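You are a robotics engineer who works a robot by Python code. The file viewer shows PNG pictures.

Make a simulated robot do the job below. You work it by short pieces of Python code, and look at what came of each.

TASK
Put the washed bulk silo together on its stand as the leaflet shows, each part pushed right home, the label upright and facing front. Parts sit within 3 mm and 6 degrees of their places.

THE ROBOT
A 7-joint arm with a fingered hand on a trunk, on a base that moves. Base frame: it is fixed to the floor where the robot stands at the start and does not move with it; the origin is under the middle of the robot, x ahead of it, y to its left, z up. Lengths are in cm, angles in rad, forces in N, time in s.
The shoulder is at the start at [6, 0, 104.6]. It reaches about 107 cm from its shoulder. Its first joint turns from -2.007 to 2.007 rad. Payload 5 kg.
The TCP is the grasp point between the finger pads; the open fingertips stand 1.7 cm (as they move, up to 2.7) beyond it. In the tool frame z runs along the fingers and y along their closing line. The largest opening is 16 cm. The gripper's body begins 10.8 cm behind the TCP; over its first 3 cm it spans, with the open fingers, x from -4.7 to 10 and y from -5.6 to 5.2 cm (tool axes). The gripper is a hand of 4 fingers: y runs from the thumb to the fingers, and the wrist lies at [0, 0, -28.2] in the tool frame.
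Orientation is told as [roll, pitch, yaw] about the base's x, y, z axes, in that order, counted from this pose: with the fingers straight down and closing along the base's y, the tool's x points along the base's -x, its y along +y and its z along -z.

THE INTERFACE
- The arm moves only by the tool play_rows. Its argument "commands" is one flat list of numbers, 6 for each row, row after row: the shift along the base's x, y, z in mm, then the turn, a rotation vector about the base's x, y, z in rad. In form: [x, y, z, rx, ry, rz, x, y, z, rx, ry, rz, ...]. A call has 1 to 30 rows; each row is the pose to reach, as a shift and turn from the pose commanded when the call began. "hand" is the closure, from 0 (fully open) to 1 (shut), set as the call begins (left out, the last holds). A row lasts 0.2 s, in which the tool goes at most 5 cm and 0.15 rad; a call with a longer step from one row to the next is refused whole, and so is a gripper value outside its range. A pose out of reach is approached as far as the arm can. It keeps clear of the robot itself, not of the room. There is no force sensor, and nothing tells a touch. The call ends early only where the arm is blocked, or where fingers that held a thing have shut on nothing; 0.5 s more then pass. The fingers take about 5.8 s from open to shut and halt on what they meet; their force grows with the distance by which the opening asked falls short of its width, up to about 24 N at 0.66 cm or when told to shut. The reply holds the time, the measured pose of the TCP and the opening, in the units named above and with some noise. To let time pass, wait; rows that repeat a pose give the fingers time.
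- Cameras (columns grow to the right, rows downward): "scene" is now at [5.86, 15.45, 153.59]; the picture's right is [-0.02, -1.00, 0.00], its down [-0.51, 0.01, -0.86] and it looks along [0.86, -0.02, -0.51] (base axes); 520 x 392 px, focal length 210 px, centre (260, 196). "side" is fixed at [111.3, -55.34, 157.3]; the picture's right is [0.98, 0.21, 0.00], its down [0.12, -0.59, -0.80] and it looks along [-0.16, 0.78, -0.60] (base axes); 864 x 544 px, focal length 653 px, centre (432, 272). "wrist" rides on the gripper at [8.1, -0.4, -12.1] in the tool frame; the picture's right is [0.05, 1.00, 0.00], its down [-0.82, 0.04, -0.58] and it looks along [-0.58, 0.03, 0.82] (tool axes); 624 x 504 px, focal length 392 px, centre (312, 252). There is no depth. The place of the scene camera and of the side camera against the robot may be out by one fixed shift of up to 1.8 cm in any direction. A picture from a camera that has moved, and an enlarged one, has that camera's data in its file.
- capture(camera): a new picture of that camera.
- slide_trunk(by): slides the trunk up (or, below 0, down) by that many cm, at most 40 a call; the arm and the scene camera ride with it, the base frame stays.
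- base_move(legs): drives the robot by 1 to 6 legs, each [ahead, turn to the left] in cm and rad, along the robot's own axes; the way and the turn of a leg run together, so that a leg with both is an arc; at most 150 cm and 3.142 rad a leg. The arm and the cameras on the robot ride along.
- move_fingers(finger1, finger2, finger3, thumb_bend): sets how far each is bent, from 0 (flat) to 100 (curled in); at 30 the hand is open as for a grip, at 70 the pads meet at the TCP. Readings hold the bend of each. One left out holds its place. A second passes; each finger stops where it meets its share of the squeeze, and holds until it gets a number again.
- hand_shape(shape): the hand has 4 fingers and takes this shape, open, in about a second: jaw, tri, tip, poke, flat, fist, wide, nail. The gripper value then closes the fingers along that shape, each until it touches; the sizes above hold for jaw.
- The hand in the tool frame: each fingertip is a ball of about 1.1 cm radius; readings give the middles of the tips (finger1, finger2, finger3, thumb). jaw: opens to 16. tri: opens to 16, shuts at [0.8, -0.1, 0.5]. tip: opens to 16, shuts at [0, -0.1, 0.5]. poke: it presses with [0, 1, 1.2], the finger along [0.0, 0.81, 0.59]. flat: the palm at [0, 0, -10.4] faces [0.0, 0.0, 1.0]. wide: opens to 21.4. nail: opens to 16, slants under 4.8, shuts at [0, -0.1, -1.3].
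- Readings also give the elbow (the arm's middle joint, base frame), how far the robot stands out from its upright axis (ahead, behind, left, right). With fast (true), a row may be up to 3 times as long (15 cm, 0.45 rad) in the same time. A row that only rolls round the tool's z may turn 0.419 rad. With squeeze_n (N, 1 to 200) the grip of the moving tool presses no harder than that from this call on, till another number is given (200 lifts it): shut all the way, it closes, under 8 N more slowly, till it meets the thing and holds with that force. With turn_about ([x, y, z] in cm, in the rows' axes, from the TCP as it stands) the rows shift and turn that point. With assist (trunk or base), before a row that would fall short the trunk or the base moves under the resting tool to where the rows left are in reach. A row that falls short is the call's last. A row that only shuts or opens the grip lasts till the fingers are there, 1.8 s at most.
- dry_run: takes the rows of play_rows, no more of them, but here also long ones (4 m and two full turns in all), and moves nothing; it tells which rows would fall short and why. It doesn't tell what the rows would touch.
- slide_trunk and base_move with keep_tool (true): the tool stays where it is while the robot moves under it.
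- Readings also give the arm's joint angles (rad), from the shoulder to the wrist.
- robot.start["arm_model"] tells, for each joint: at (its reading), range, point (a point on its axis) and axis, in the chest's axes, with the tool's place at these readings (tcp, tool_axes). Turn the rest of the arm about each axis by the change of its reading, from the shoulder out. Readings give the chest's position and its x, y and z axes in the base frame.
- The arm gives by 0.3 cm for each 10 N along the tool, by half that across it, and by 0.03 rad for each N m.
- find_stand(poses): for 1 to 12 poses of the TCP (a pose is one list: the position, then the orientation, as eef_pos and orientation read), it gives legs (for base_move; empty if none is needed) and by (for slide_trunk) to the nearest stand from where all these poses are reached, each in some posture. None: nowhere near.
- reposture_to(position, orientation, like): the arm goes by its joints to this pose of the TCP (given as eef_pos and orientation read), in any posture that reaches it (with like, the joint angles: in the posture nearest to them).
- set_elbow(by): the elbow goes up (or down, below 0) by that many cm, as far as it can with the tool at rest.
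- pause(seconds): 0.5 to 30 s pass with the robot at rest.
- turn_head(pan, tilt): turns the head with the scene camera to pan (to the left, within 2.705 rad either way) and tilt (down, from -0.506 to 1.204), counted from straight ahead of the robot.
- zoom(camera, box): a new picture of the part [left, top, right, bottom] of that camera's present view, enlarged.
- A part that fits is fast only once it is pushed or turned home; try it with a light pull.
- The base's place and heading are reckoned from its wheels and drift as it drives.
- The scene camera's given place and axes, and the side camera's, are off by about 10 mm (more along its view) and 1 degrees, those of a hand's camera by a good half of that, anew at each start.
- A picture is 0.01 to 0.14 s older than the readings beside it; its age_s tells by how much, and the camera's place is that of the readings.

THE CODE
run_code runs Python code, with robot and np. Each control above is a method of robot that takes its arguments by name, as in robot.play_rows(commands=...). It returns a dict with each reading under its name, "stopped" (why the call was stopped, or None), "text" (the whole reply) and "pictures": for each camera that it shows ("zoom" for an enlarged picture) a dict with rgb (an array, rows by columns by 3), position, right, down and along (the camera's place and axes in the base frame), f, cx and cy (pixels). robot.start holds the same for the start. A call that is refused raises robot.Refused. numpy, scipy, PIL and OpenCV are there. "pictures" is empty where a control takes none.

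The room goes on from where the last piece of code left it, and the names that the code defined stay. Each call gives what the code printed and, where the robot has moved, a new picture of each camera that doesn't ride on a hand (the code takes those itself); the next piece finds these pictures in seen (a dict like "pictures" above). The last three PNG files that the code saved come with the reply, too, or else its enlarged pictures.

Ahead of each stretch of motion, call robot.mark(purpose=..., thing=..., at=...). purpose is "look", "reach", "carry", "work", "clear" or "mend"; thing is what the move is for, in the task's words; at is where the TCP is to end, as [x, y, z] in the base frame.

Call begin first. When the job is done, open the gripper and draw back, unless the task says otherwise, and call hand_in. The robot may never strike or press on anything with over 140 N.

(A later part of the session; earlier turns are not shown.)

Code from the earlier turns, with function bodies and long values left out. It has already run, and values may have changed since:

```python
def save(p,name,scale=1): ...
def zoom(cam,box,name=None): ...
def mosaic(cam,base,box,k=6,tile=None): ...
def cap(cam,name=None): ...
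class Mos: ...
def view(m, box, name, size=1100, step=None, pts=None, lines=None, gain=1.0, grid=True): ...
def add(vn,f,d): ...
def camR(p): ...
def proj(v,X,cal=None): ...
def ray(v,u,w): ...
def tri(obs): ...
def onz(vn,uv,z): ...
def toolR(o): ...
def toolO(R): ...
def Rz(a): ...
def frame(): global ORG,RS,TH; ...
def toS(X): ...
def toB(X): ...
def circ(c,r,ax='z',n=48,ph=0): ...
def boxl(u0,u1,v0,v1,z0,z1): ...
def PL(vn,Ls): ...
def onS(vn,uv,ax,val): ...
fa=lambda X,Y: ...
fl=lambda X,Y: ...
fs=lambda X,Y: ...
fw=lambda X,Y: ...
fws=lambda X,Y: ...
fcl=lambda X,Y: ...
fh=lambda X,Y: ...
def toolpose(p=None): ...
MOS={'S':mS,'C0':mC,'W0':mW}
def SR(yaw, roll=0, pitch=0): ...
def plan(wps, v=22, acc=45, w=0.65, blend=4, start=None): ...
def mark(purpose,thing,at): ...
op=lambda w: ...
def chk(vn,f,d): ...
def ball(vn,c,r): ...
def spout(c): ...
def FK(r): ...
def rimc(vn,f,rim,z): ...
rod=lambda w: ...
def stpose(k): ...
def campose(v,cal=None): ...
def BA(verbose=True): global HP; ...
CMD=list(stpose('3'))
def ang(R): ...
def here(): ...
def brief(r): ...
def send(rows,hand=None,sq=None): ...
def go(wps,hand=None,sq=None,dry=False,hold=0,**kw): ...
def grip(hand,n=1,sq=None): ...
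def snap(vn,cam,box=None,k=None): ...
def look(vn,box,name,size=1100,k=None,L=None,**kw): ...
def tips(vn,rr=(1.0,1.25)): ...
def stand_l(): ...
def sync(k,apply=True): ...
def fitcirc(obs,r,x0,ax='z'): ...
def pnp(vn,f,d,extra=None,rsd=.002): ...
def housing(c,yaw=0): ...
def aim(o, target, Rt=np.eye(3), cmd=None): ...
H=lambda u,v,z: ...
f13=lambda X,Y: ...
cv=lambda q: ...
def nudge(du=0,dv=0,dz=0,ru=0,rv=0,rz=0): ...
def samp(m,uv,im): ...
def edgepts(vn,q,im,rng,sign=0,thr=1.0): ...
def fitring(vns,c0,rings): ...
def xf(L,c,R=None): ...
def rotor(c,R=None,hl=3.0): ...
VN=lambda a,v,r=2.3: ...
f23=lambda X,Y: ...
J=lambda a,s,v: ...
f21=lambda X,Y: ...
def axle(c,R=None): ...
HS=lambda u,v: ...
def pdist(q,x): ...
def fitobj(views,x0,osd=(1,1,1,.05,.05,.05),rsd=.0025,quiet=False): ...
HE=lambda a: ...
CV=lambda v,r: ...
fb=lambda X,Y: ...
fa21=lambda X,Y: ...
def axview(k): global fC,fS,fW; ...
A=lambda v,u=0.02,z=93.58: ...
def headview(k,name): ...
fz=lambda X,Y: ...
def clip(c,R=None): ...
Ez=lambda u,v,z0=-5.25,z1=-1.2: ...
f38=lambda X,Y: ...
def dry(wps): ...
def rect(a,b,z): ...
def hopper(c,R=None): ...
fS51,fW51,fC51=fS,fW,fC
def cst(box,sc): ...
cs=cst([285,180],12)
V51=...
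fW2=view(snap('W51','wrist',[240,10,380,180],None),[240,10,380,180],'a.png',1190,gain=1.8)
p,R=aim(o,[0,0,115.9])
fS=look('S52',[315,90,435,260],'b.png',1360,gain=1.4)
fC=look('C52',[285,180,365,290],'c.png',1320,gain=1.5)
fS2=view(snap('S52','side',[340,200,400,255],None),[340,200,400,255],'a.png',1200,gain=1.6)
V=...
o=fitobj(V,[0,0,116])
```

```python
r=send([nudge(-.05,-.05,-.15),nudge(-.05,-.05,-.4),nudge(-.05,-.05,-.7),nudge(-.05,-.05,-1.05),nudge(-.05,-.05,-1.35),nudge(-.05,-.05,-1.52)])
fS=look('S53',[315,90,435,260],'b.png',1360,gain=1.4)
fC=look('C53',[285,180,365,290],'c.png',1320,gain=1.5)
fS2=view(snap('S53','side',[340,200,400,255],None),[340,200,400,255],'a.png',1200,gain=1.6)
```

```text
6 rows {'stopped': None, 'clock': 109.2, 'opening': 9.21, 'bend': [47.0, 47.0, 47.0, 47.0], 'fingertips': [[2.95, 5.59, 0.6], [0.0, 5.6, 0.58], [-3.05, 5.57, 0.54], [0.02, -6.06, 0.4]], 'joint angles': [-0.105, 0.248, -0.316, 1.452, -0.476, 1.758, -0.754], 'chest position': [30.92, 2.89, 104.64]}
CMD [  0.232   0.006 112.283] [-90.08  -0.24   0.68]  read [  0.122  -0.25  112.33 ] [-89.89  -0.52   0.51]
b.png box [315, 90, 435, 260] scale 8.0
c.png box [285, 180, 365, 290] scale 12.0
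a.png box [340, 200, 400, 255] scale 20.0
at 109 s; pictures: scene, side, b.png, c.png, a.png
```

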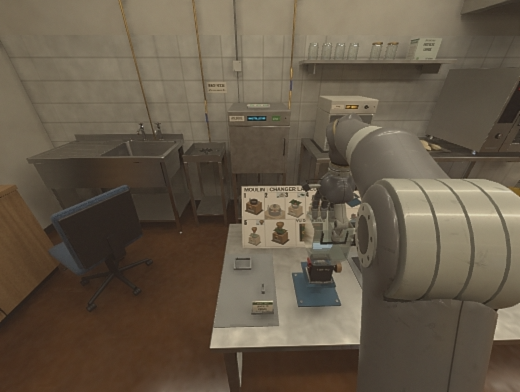

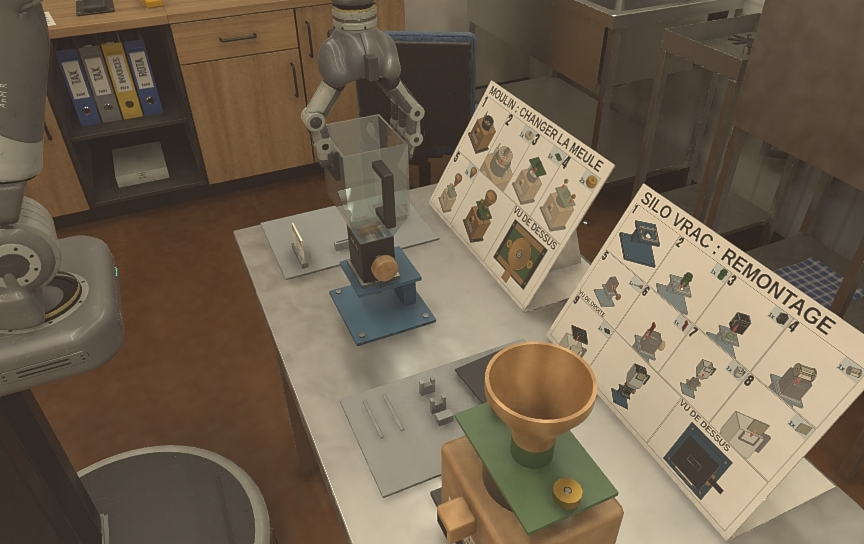

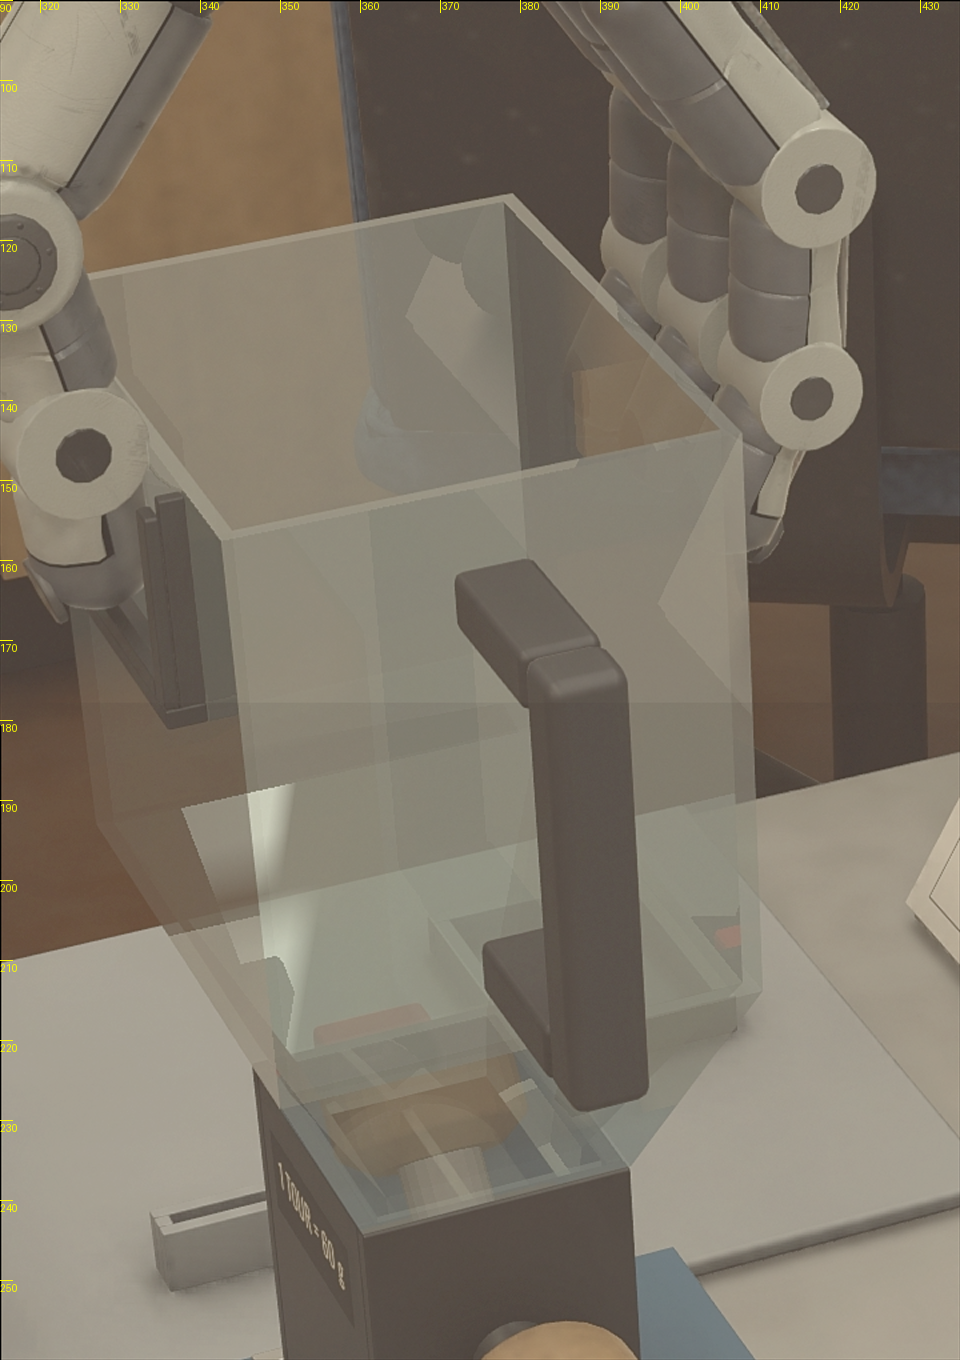

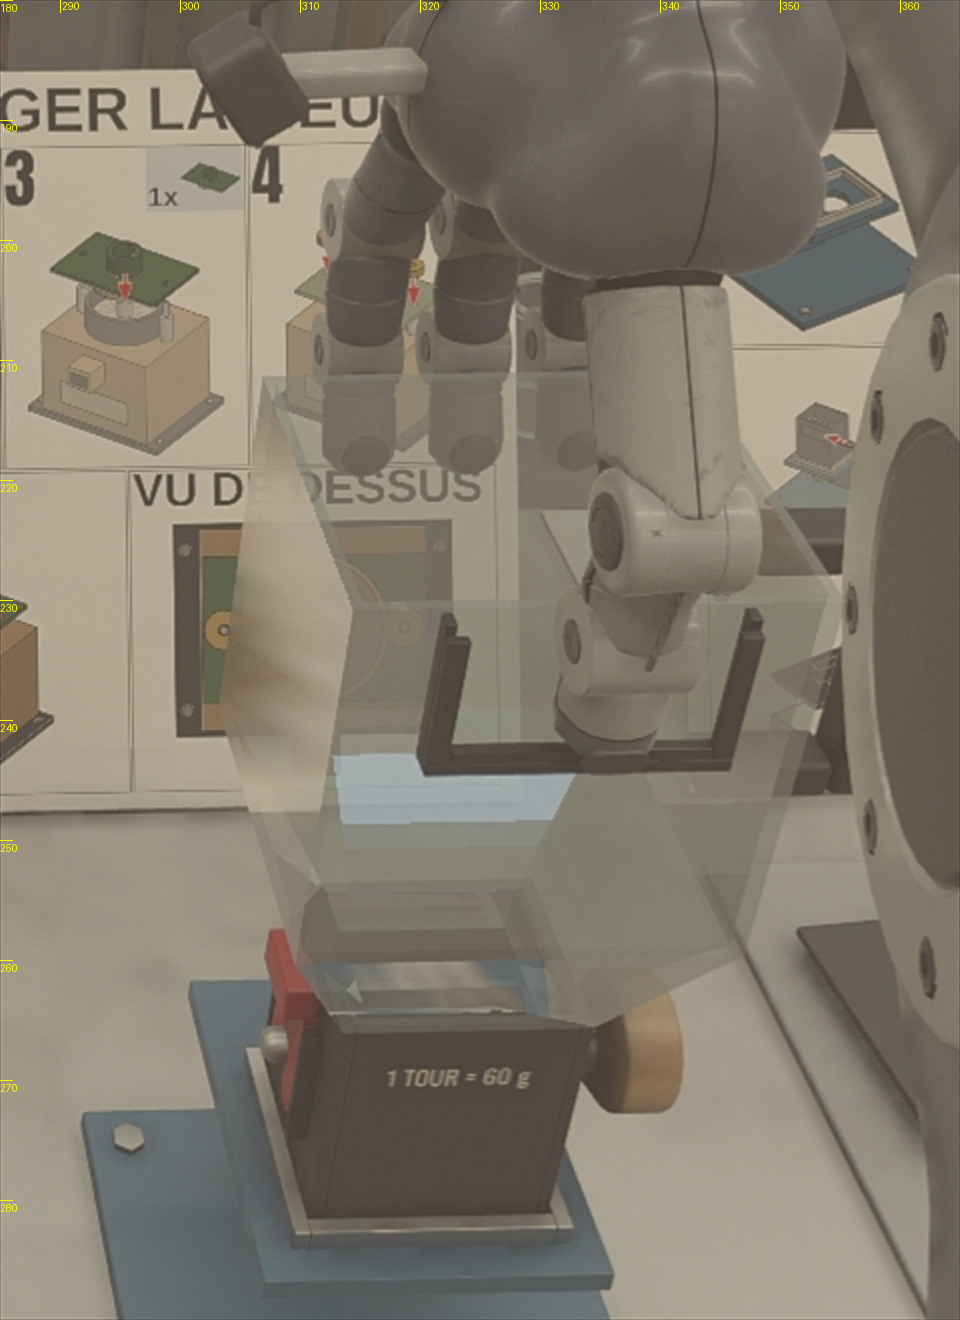

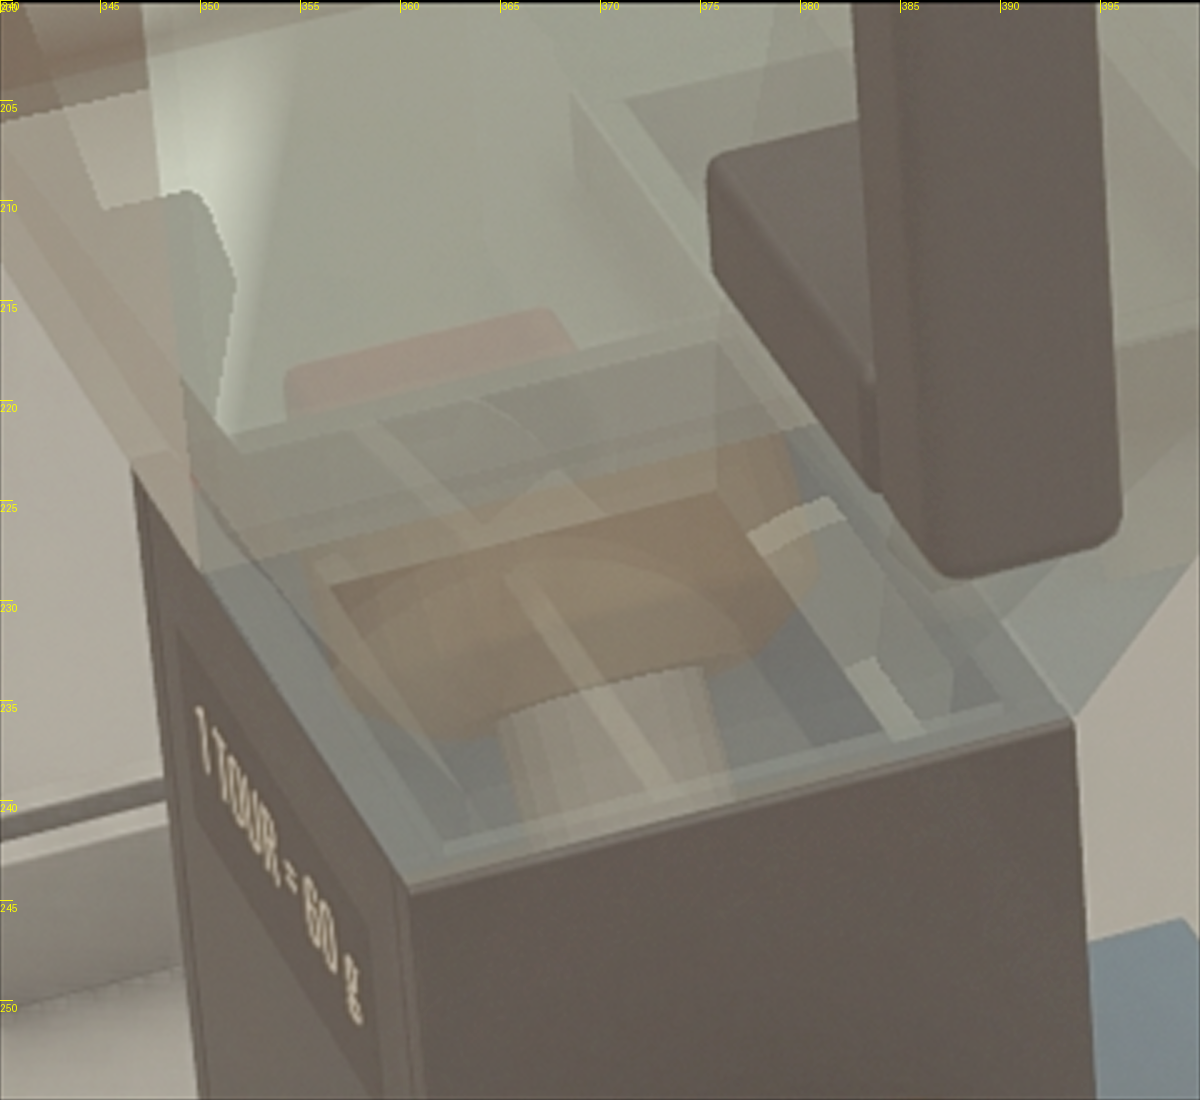

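```python
mark('work','hopper',toS(CMD[0])+[0,0,-.8])
r=send([nudge(dz=-.3),nudge(dz=-.6),nudge(dz=-.8),nudge(dz=-.8)])
fS=look('S54',[315,90,435,260],'b.png',1360,gain=1.4)
fC=look('C54',[285,180,365,290],'c.png',1320,gain=1.5)
fS2=view(snap('S54','side',[340,200,400,255],None),[340,200,400,255],'a.png',1200,gain=1.6)
```

```text
4 rows {'stopped': None, 'clock': 110.2, 'opening': 9.11, 'bend': [47.0, 47.0, 47.0, 48.0], 'fingertips': [[2.95, 5.59, 0.6], [0.0, 5.6, 0.58], [-3.05, 5.57, 0.54], [-0.02, -6.22, 0.26]], 'joint angles': [-0.105, 0.25, -0.316, 1.452, -0.473, 1.751, -0.75], 'chest position': [30.94, 2.85, 104.55]}
CMD [  0.232   0.006 111.483] [-90.08  -0.24   0.68]  read [  0.263  -0.191 112.18 ] [-89.89  -0.52   0.34]
b.png box [315, 90, 435, 260] scale 8.0
c.png box [285, 180, 365, 290] scale 12.0
a.png box [340, 200, 400, 255] scale 20.0
at 110 s; pictures: scene, side, b.png, c.png, a.png
```

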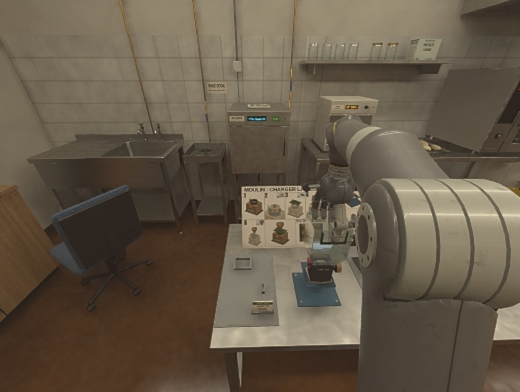

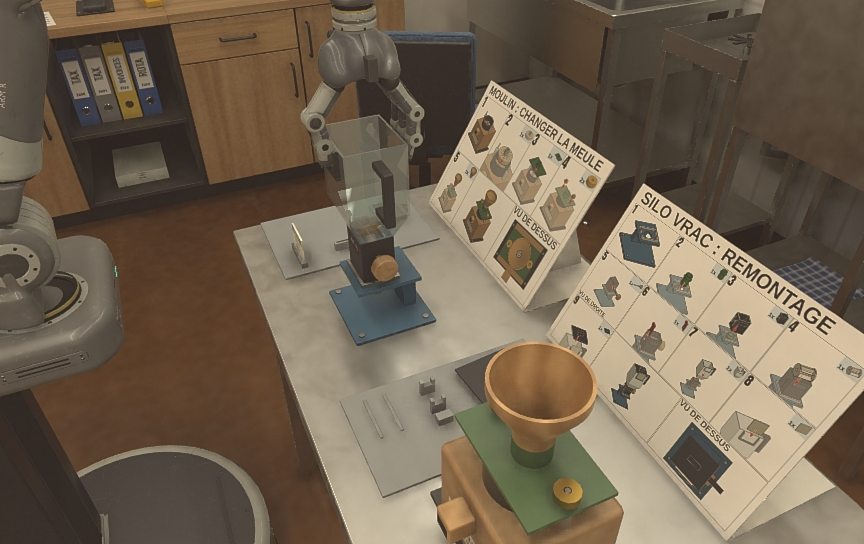

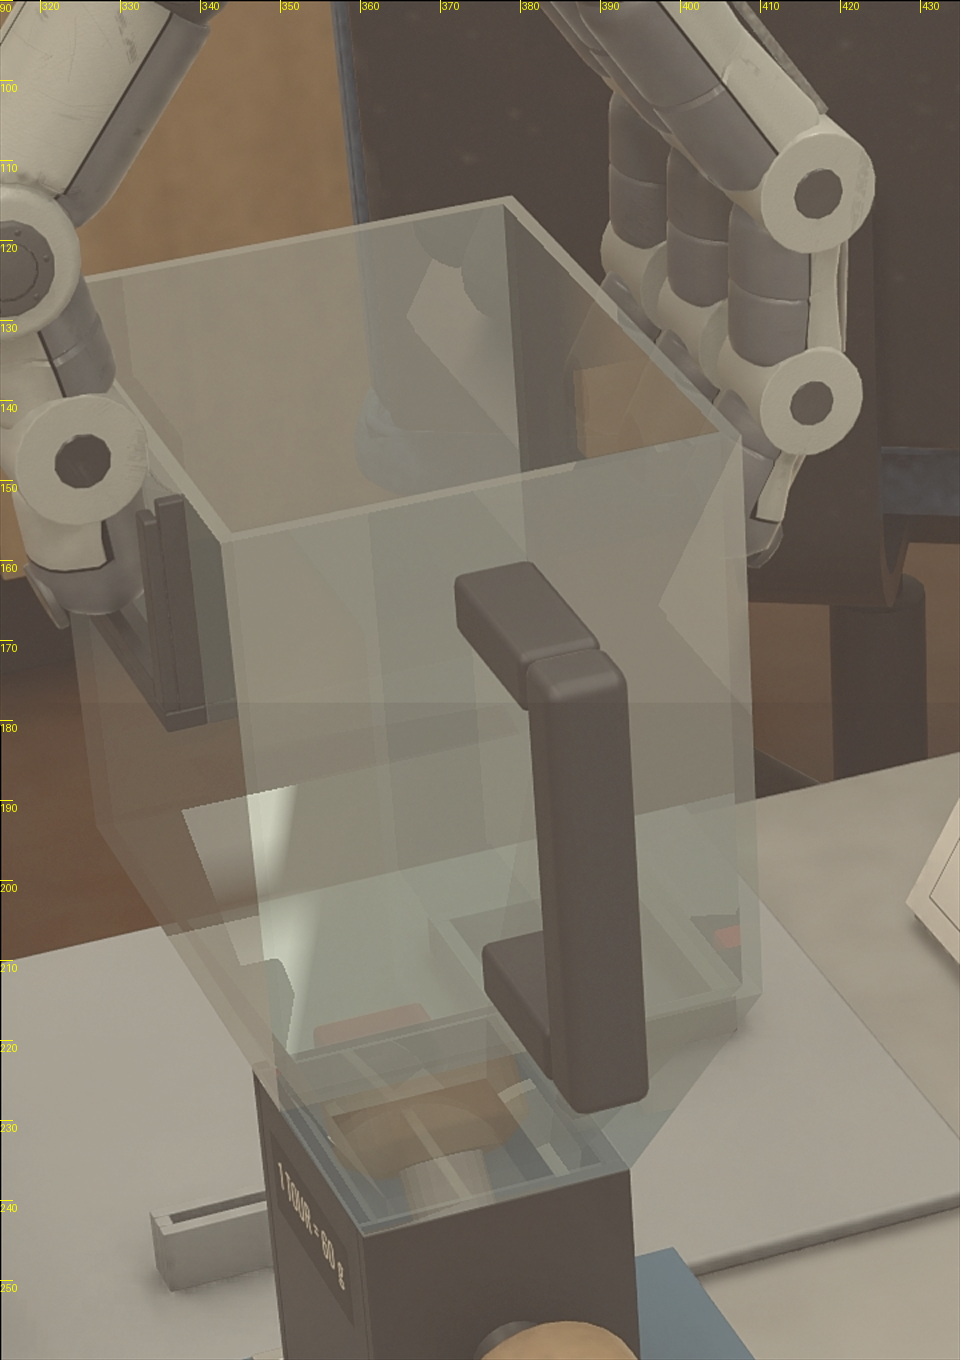

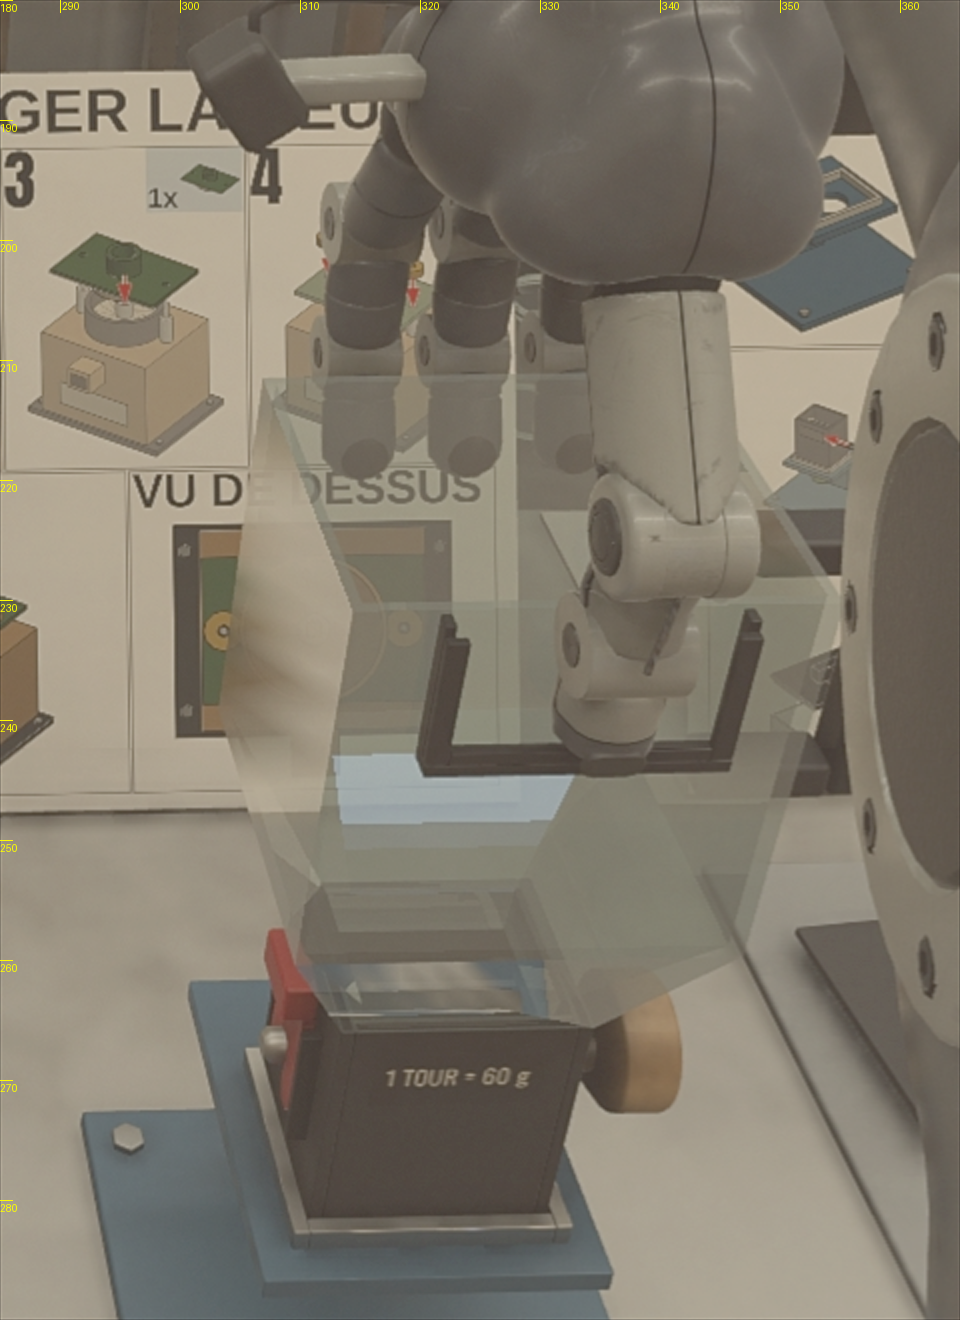

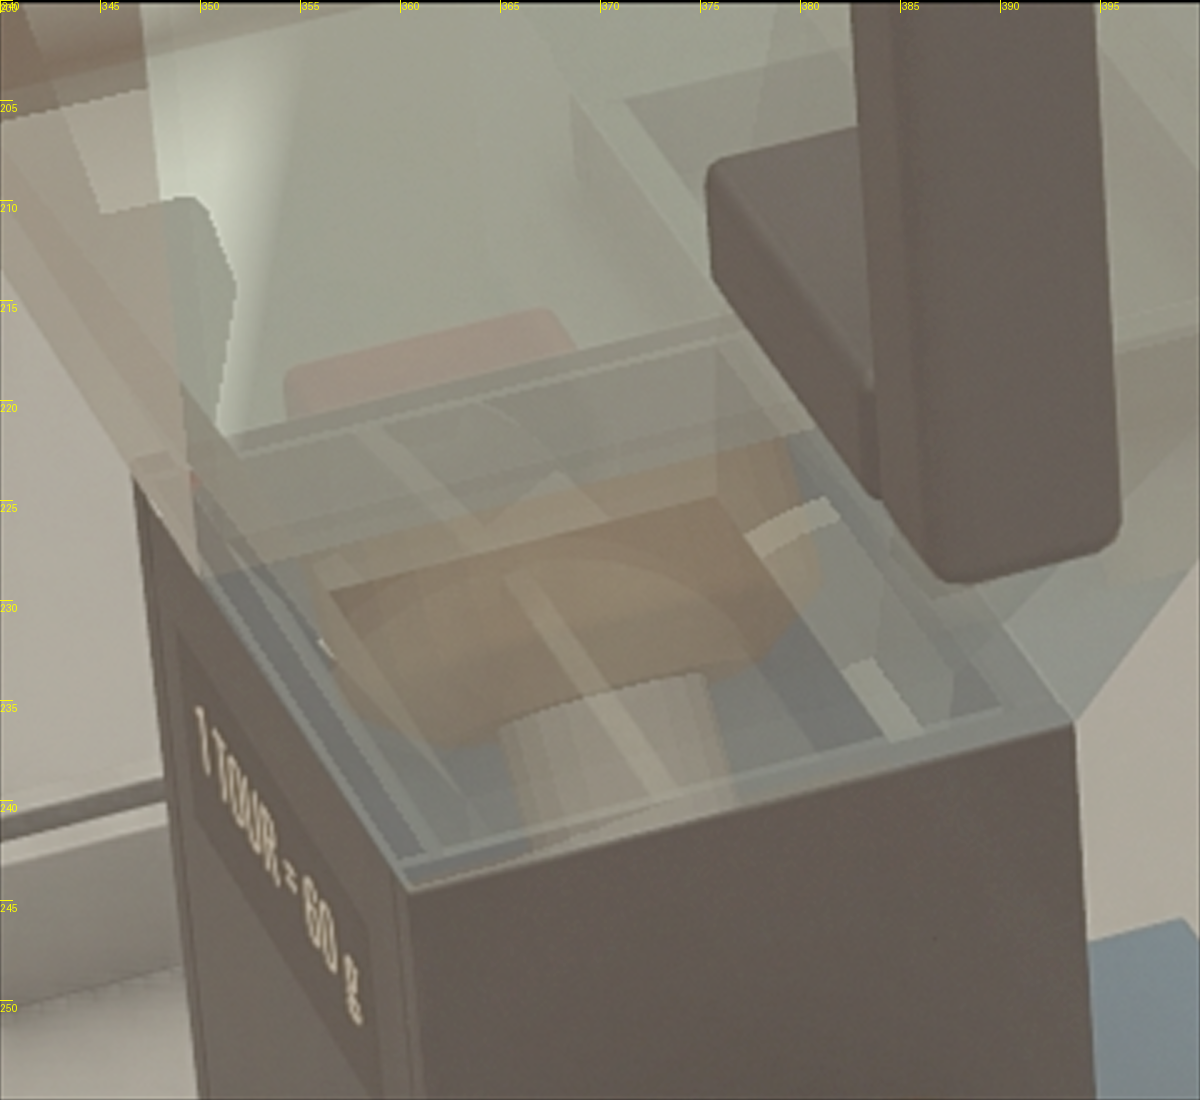

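```python
mark('work','hopper',toS(CMD[0])+[0,0,1.15])
r=send([nudge(dz=.5),nudge(dz=.9),nudge(dz=1.15)])
fS=look('S55',[315,90,435,260],'b.png',1360,gain=1.4)
fS2=view(snap('S55','side',[340,200,400,255],None),[340,200,400,255],'a.png',1200,gain=1.6)
```

```text
3 rows {'stopped': None, 'clock': 111.0, 'opening': 9.11, 'bend': [47.0, 47.0, 47.0, 47.0], 'fingertips': [[2.95, 5.59, 0.6], [0.0, 5.6, 0.58], [-3.05, 5.57, 0.54], [-0.02, -6.22, 0.26]], 'joint angles': [-0.105, 0.248, -0.314, 1.452, -0.476, 1.758, -0.754], 'chest position': [31.02, 2.88, 104.51]}
CMD [  0.232   0.006 112.633] [-90.08  -0.24   0.68]  read [  0.237  -0.21  112.4  ] [-90.    -0.46   0.4 ]
b.png box [315, 90, 435, 260] scale 8.0
a.png box [340, 200, 400, 255] scale 20.0
at 111 s; pictures: scene, side, b.png, a.png
```

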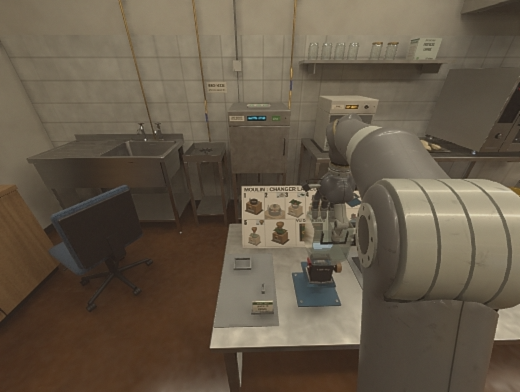

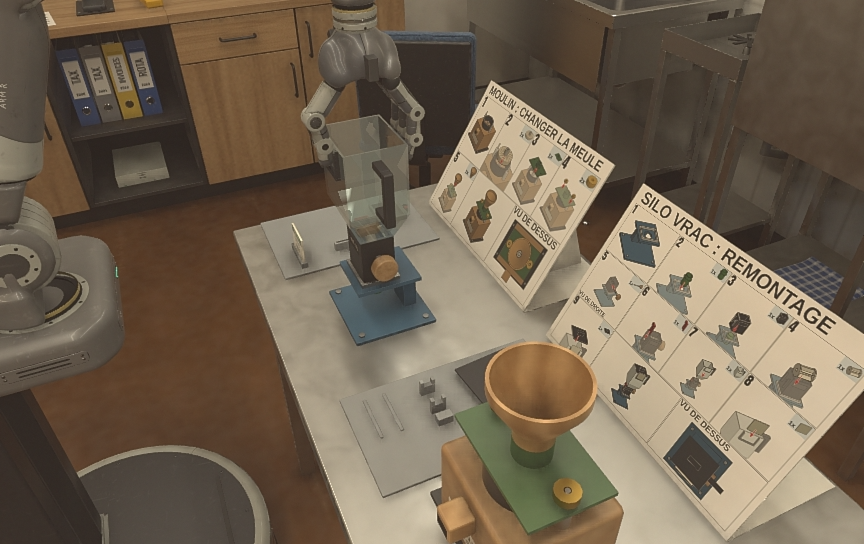

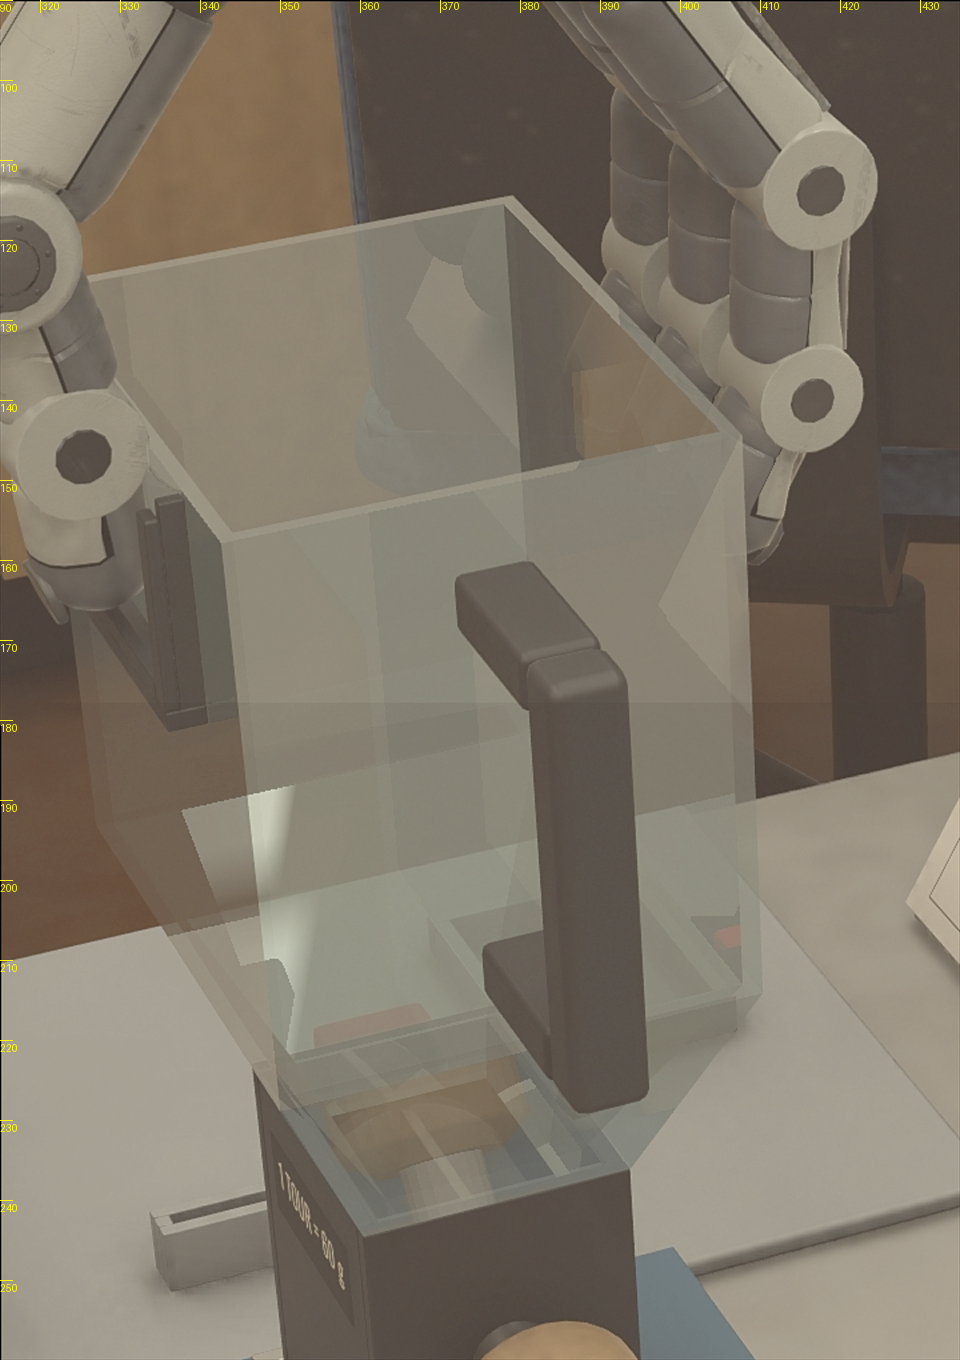

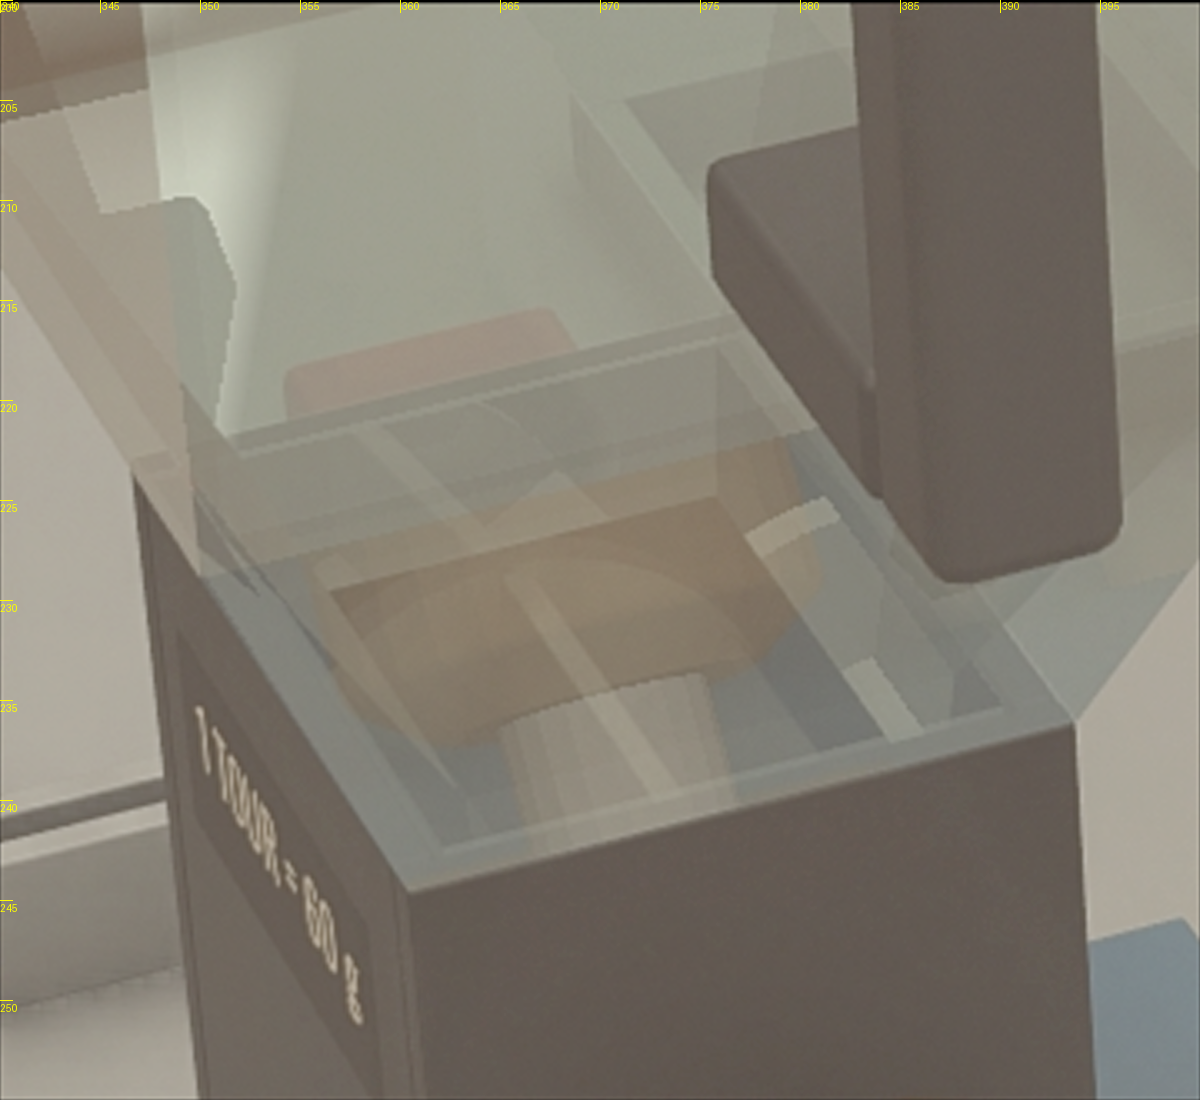

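```python
mark('clear','hopper',[0.2,0.3,117.6])
r=send([nudge(dz=-.3)]*4+[nudge(dz=.3),nudge(dz=2.2),nudge(dv=.3,dz=5.0)],hand=op(12.5))
fS=look('S56',[315,90,435,260],'b.png',1360,gain=1.4)
fC=look('C56',[285,180,365,290],'c.png',1320,gain=1.5)
fW=look('W56',[0,0,624,504],'a.png',1248)
fS56,fC56,fW56=fS,fC,fW
```

```text
7 rows {'stopped': None, 'clock': 112.9, 'opening': 12.55, 'bend': [39.0, 39.0, 39.0, 39.0], 'fingertips': [[2.96, 7.39, 0.64], [0.04, 7.26, 0.79], [-3.03, 7.34, 0.68], [0.07, -7.46, 0.46]], 'joint angles': [-0.099, 0.253, -0.312, 1.314, -0.564, 1.939, -0.834], 'chest position': [30.98, 2.89, 104.53]}
CMD [  0.232   0.306 117.633] [-90.08  -0.24   0.68]  read [  0.269   0.039 117.45 ] [-89.89  -0.63   0.29]
b.png box [315, 90, 435, 260] scale 8.0
c.png box [285, 180, 365, 290] scale 12.0
a.png box [0, 0, 624, 504] scale 2.0
at 113 s; pictures: scene, side, b.png, c.png, a.png
```

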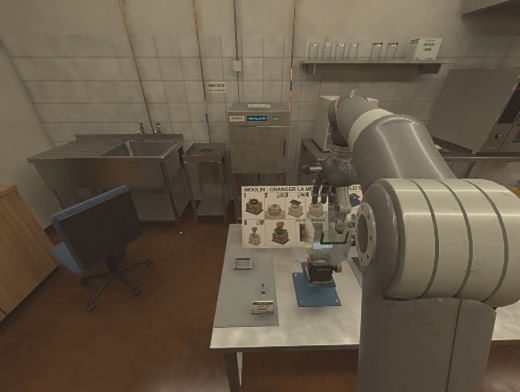

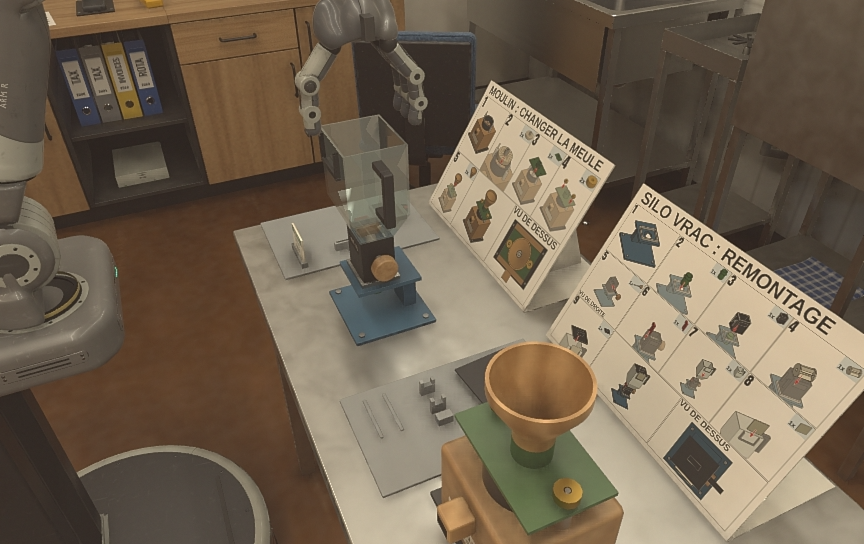

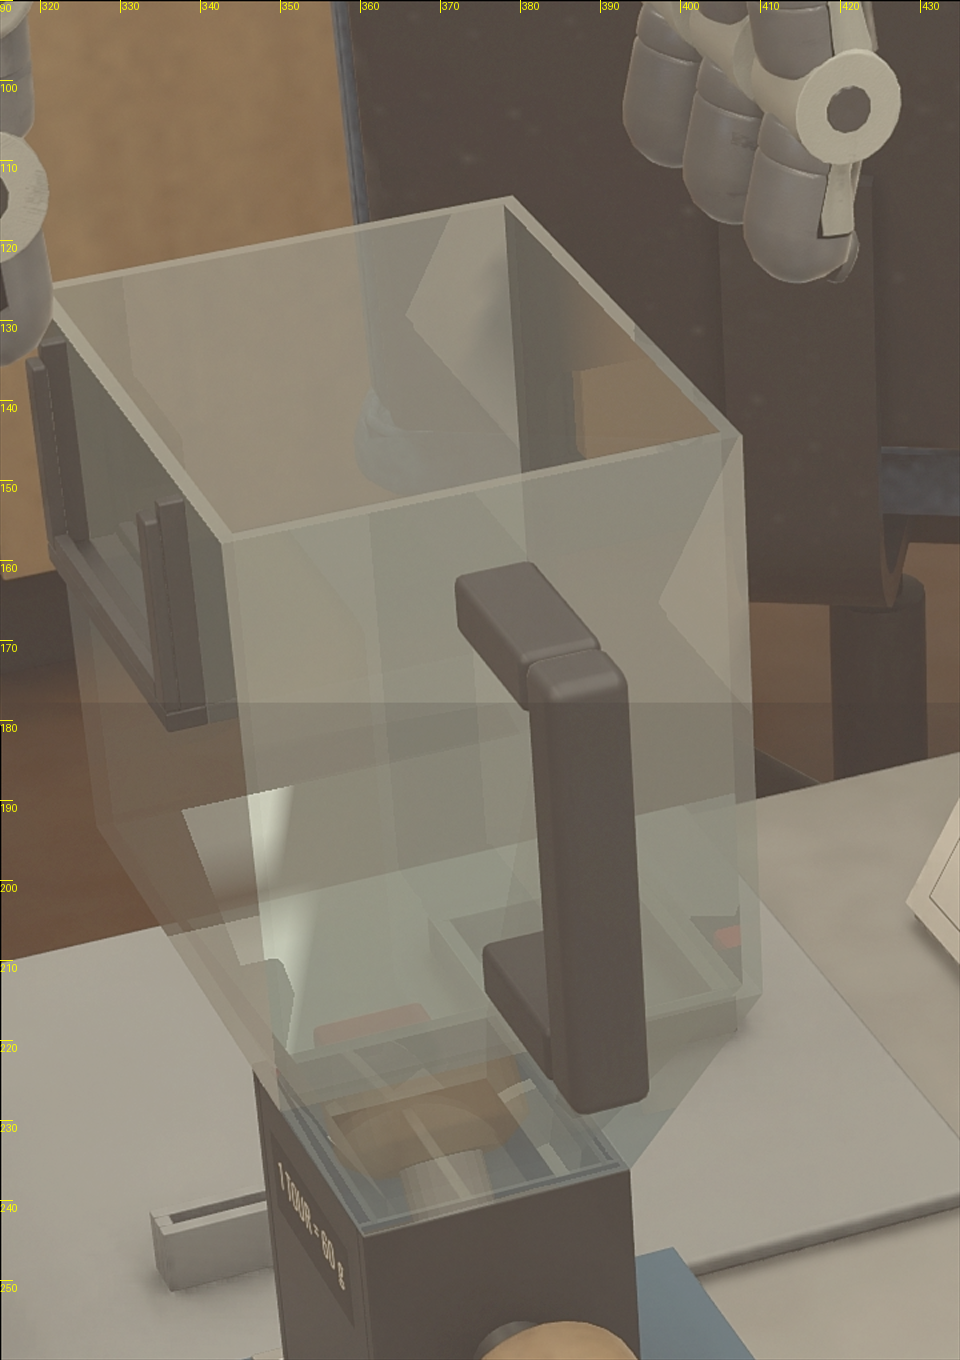

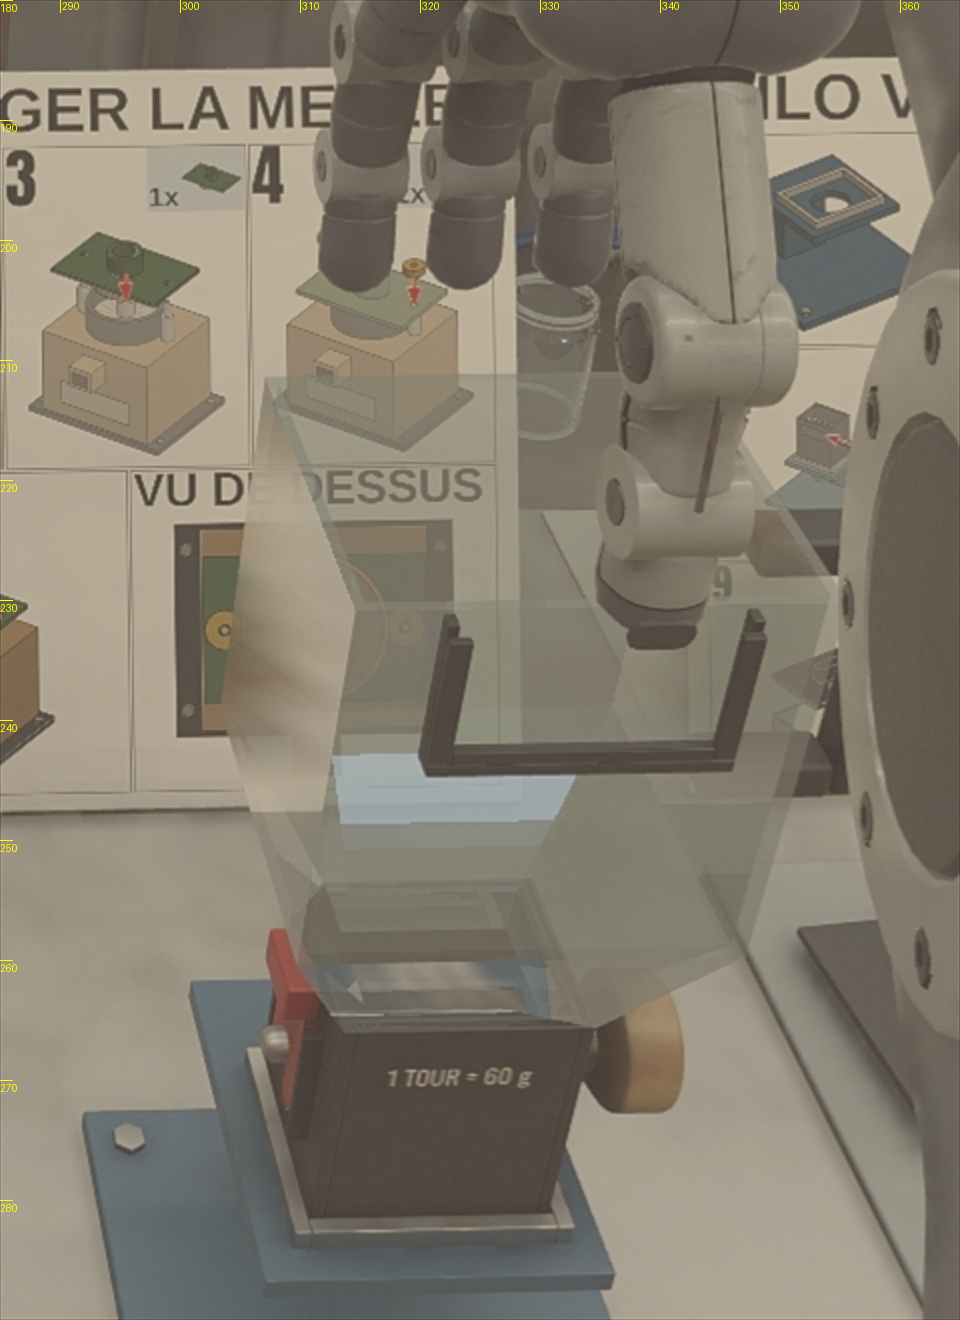

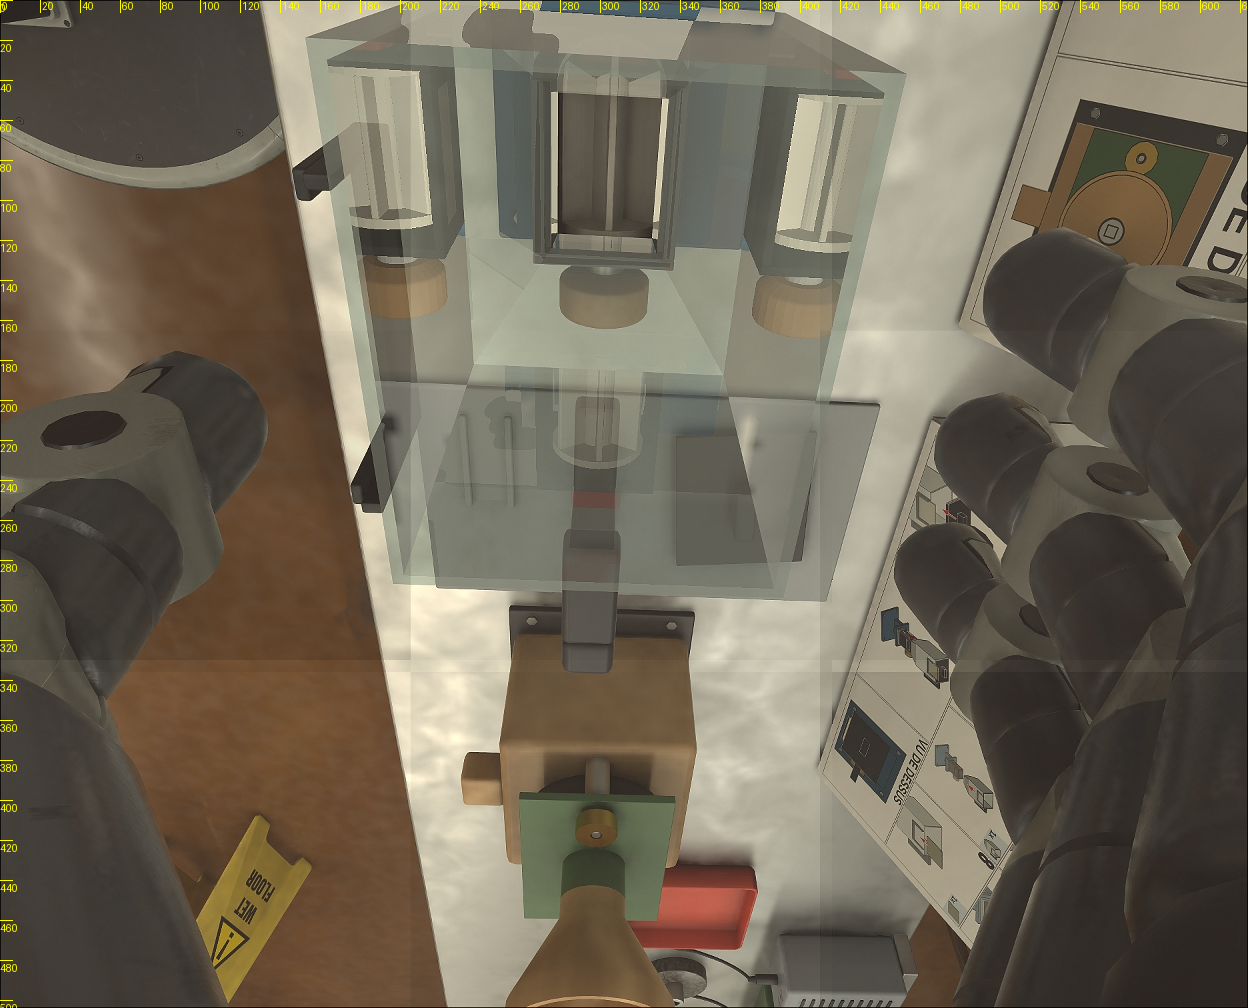

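```python
V=[('S56',fS56,{},{(5,6,0):(513,196),(5,-6,0):(742,436),(-5,-6,0):(221,543),(5,-6,-12.05):(762,994),(-5,6,-12.05):(97,825)}),
 ('C56',fC56,cs,{(5,6,0):(265,377),(-5,6,0):(356,610),(-5,-6,-12.05):(746,957)})]
oh=fitobj(V,[0,0,114.4])
ZH=float(oh[0][2]); HT=lambda u,v:(5.*u,6.*v,ZH)
pnp('W56',fW56,{HT(-1,1):(306,38),HT(1,1):(906,73),HT(1,-1):(784,599),HT(-1,-1):(393,584),HS(-1,-1):(534,264),HS(1,-1):(674,270)})
fa=view(snap('W56','wrist',[140,55,200,110],None),[140,55,200,110],'a.png',900,gain=2)
fb=view(snap('W56','wrist',[165,200,225,262],None),[165,200,225,262],'b.png',930,gain=2)
fc=view(snap('C56','scene',[245,292,280,320],None),[245,292,280,320],'c.png',1050,gain=1.3)
```

```text
S56 [-0.0, -0.1, -0.0, -0.0, 0.0, 0.0, -0.0, 0.1, -0.1, 0.2]
C56 [0.1, 0.1, 0.0, -0.1, 0.1, -0.1, -0.1, 0.0, -0.0, -0.0, -0.1, 0.1, -0.0, 0.1, 0.0, -0.1, -0.0, -0.0, -0.0, -0.0]
object [ -0.004  -0.026 114.473] rot U,V,z deg [-0.01  0.1  -0.11] sd [0.018 0.032 0.021] [0.1  0.1  0.11]
pnp res [-0.3 -0.1  0.4  0.3 -0.1 -0.5  0.2  0.   0.1 -0.2 -0.2  0.3]
true [  0.25    0.107 117.514] [-89.99  -0.47   0.38] cmd then [  0.232   0.306 117.633] [-90.08  -0.24   0.68]
a.png box [140, 55, 200, 110] scale 15.0
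b.png box [165, 200, 225, 262] scale 15.0
c.png box [245, 292, 280, 320] scale 30.0
at 113 s; pictures: a.png, b.png, c.png
```

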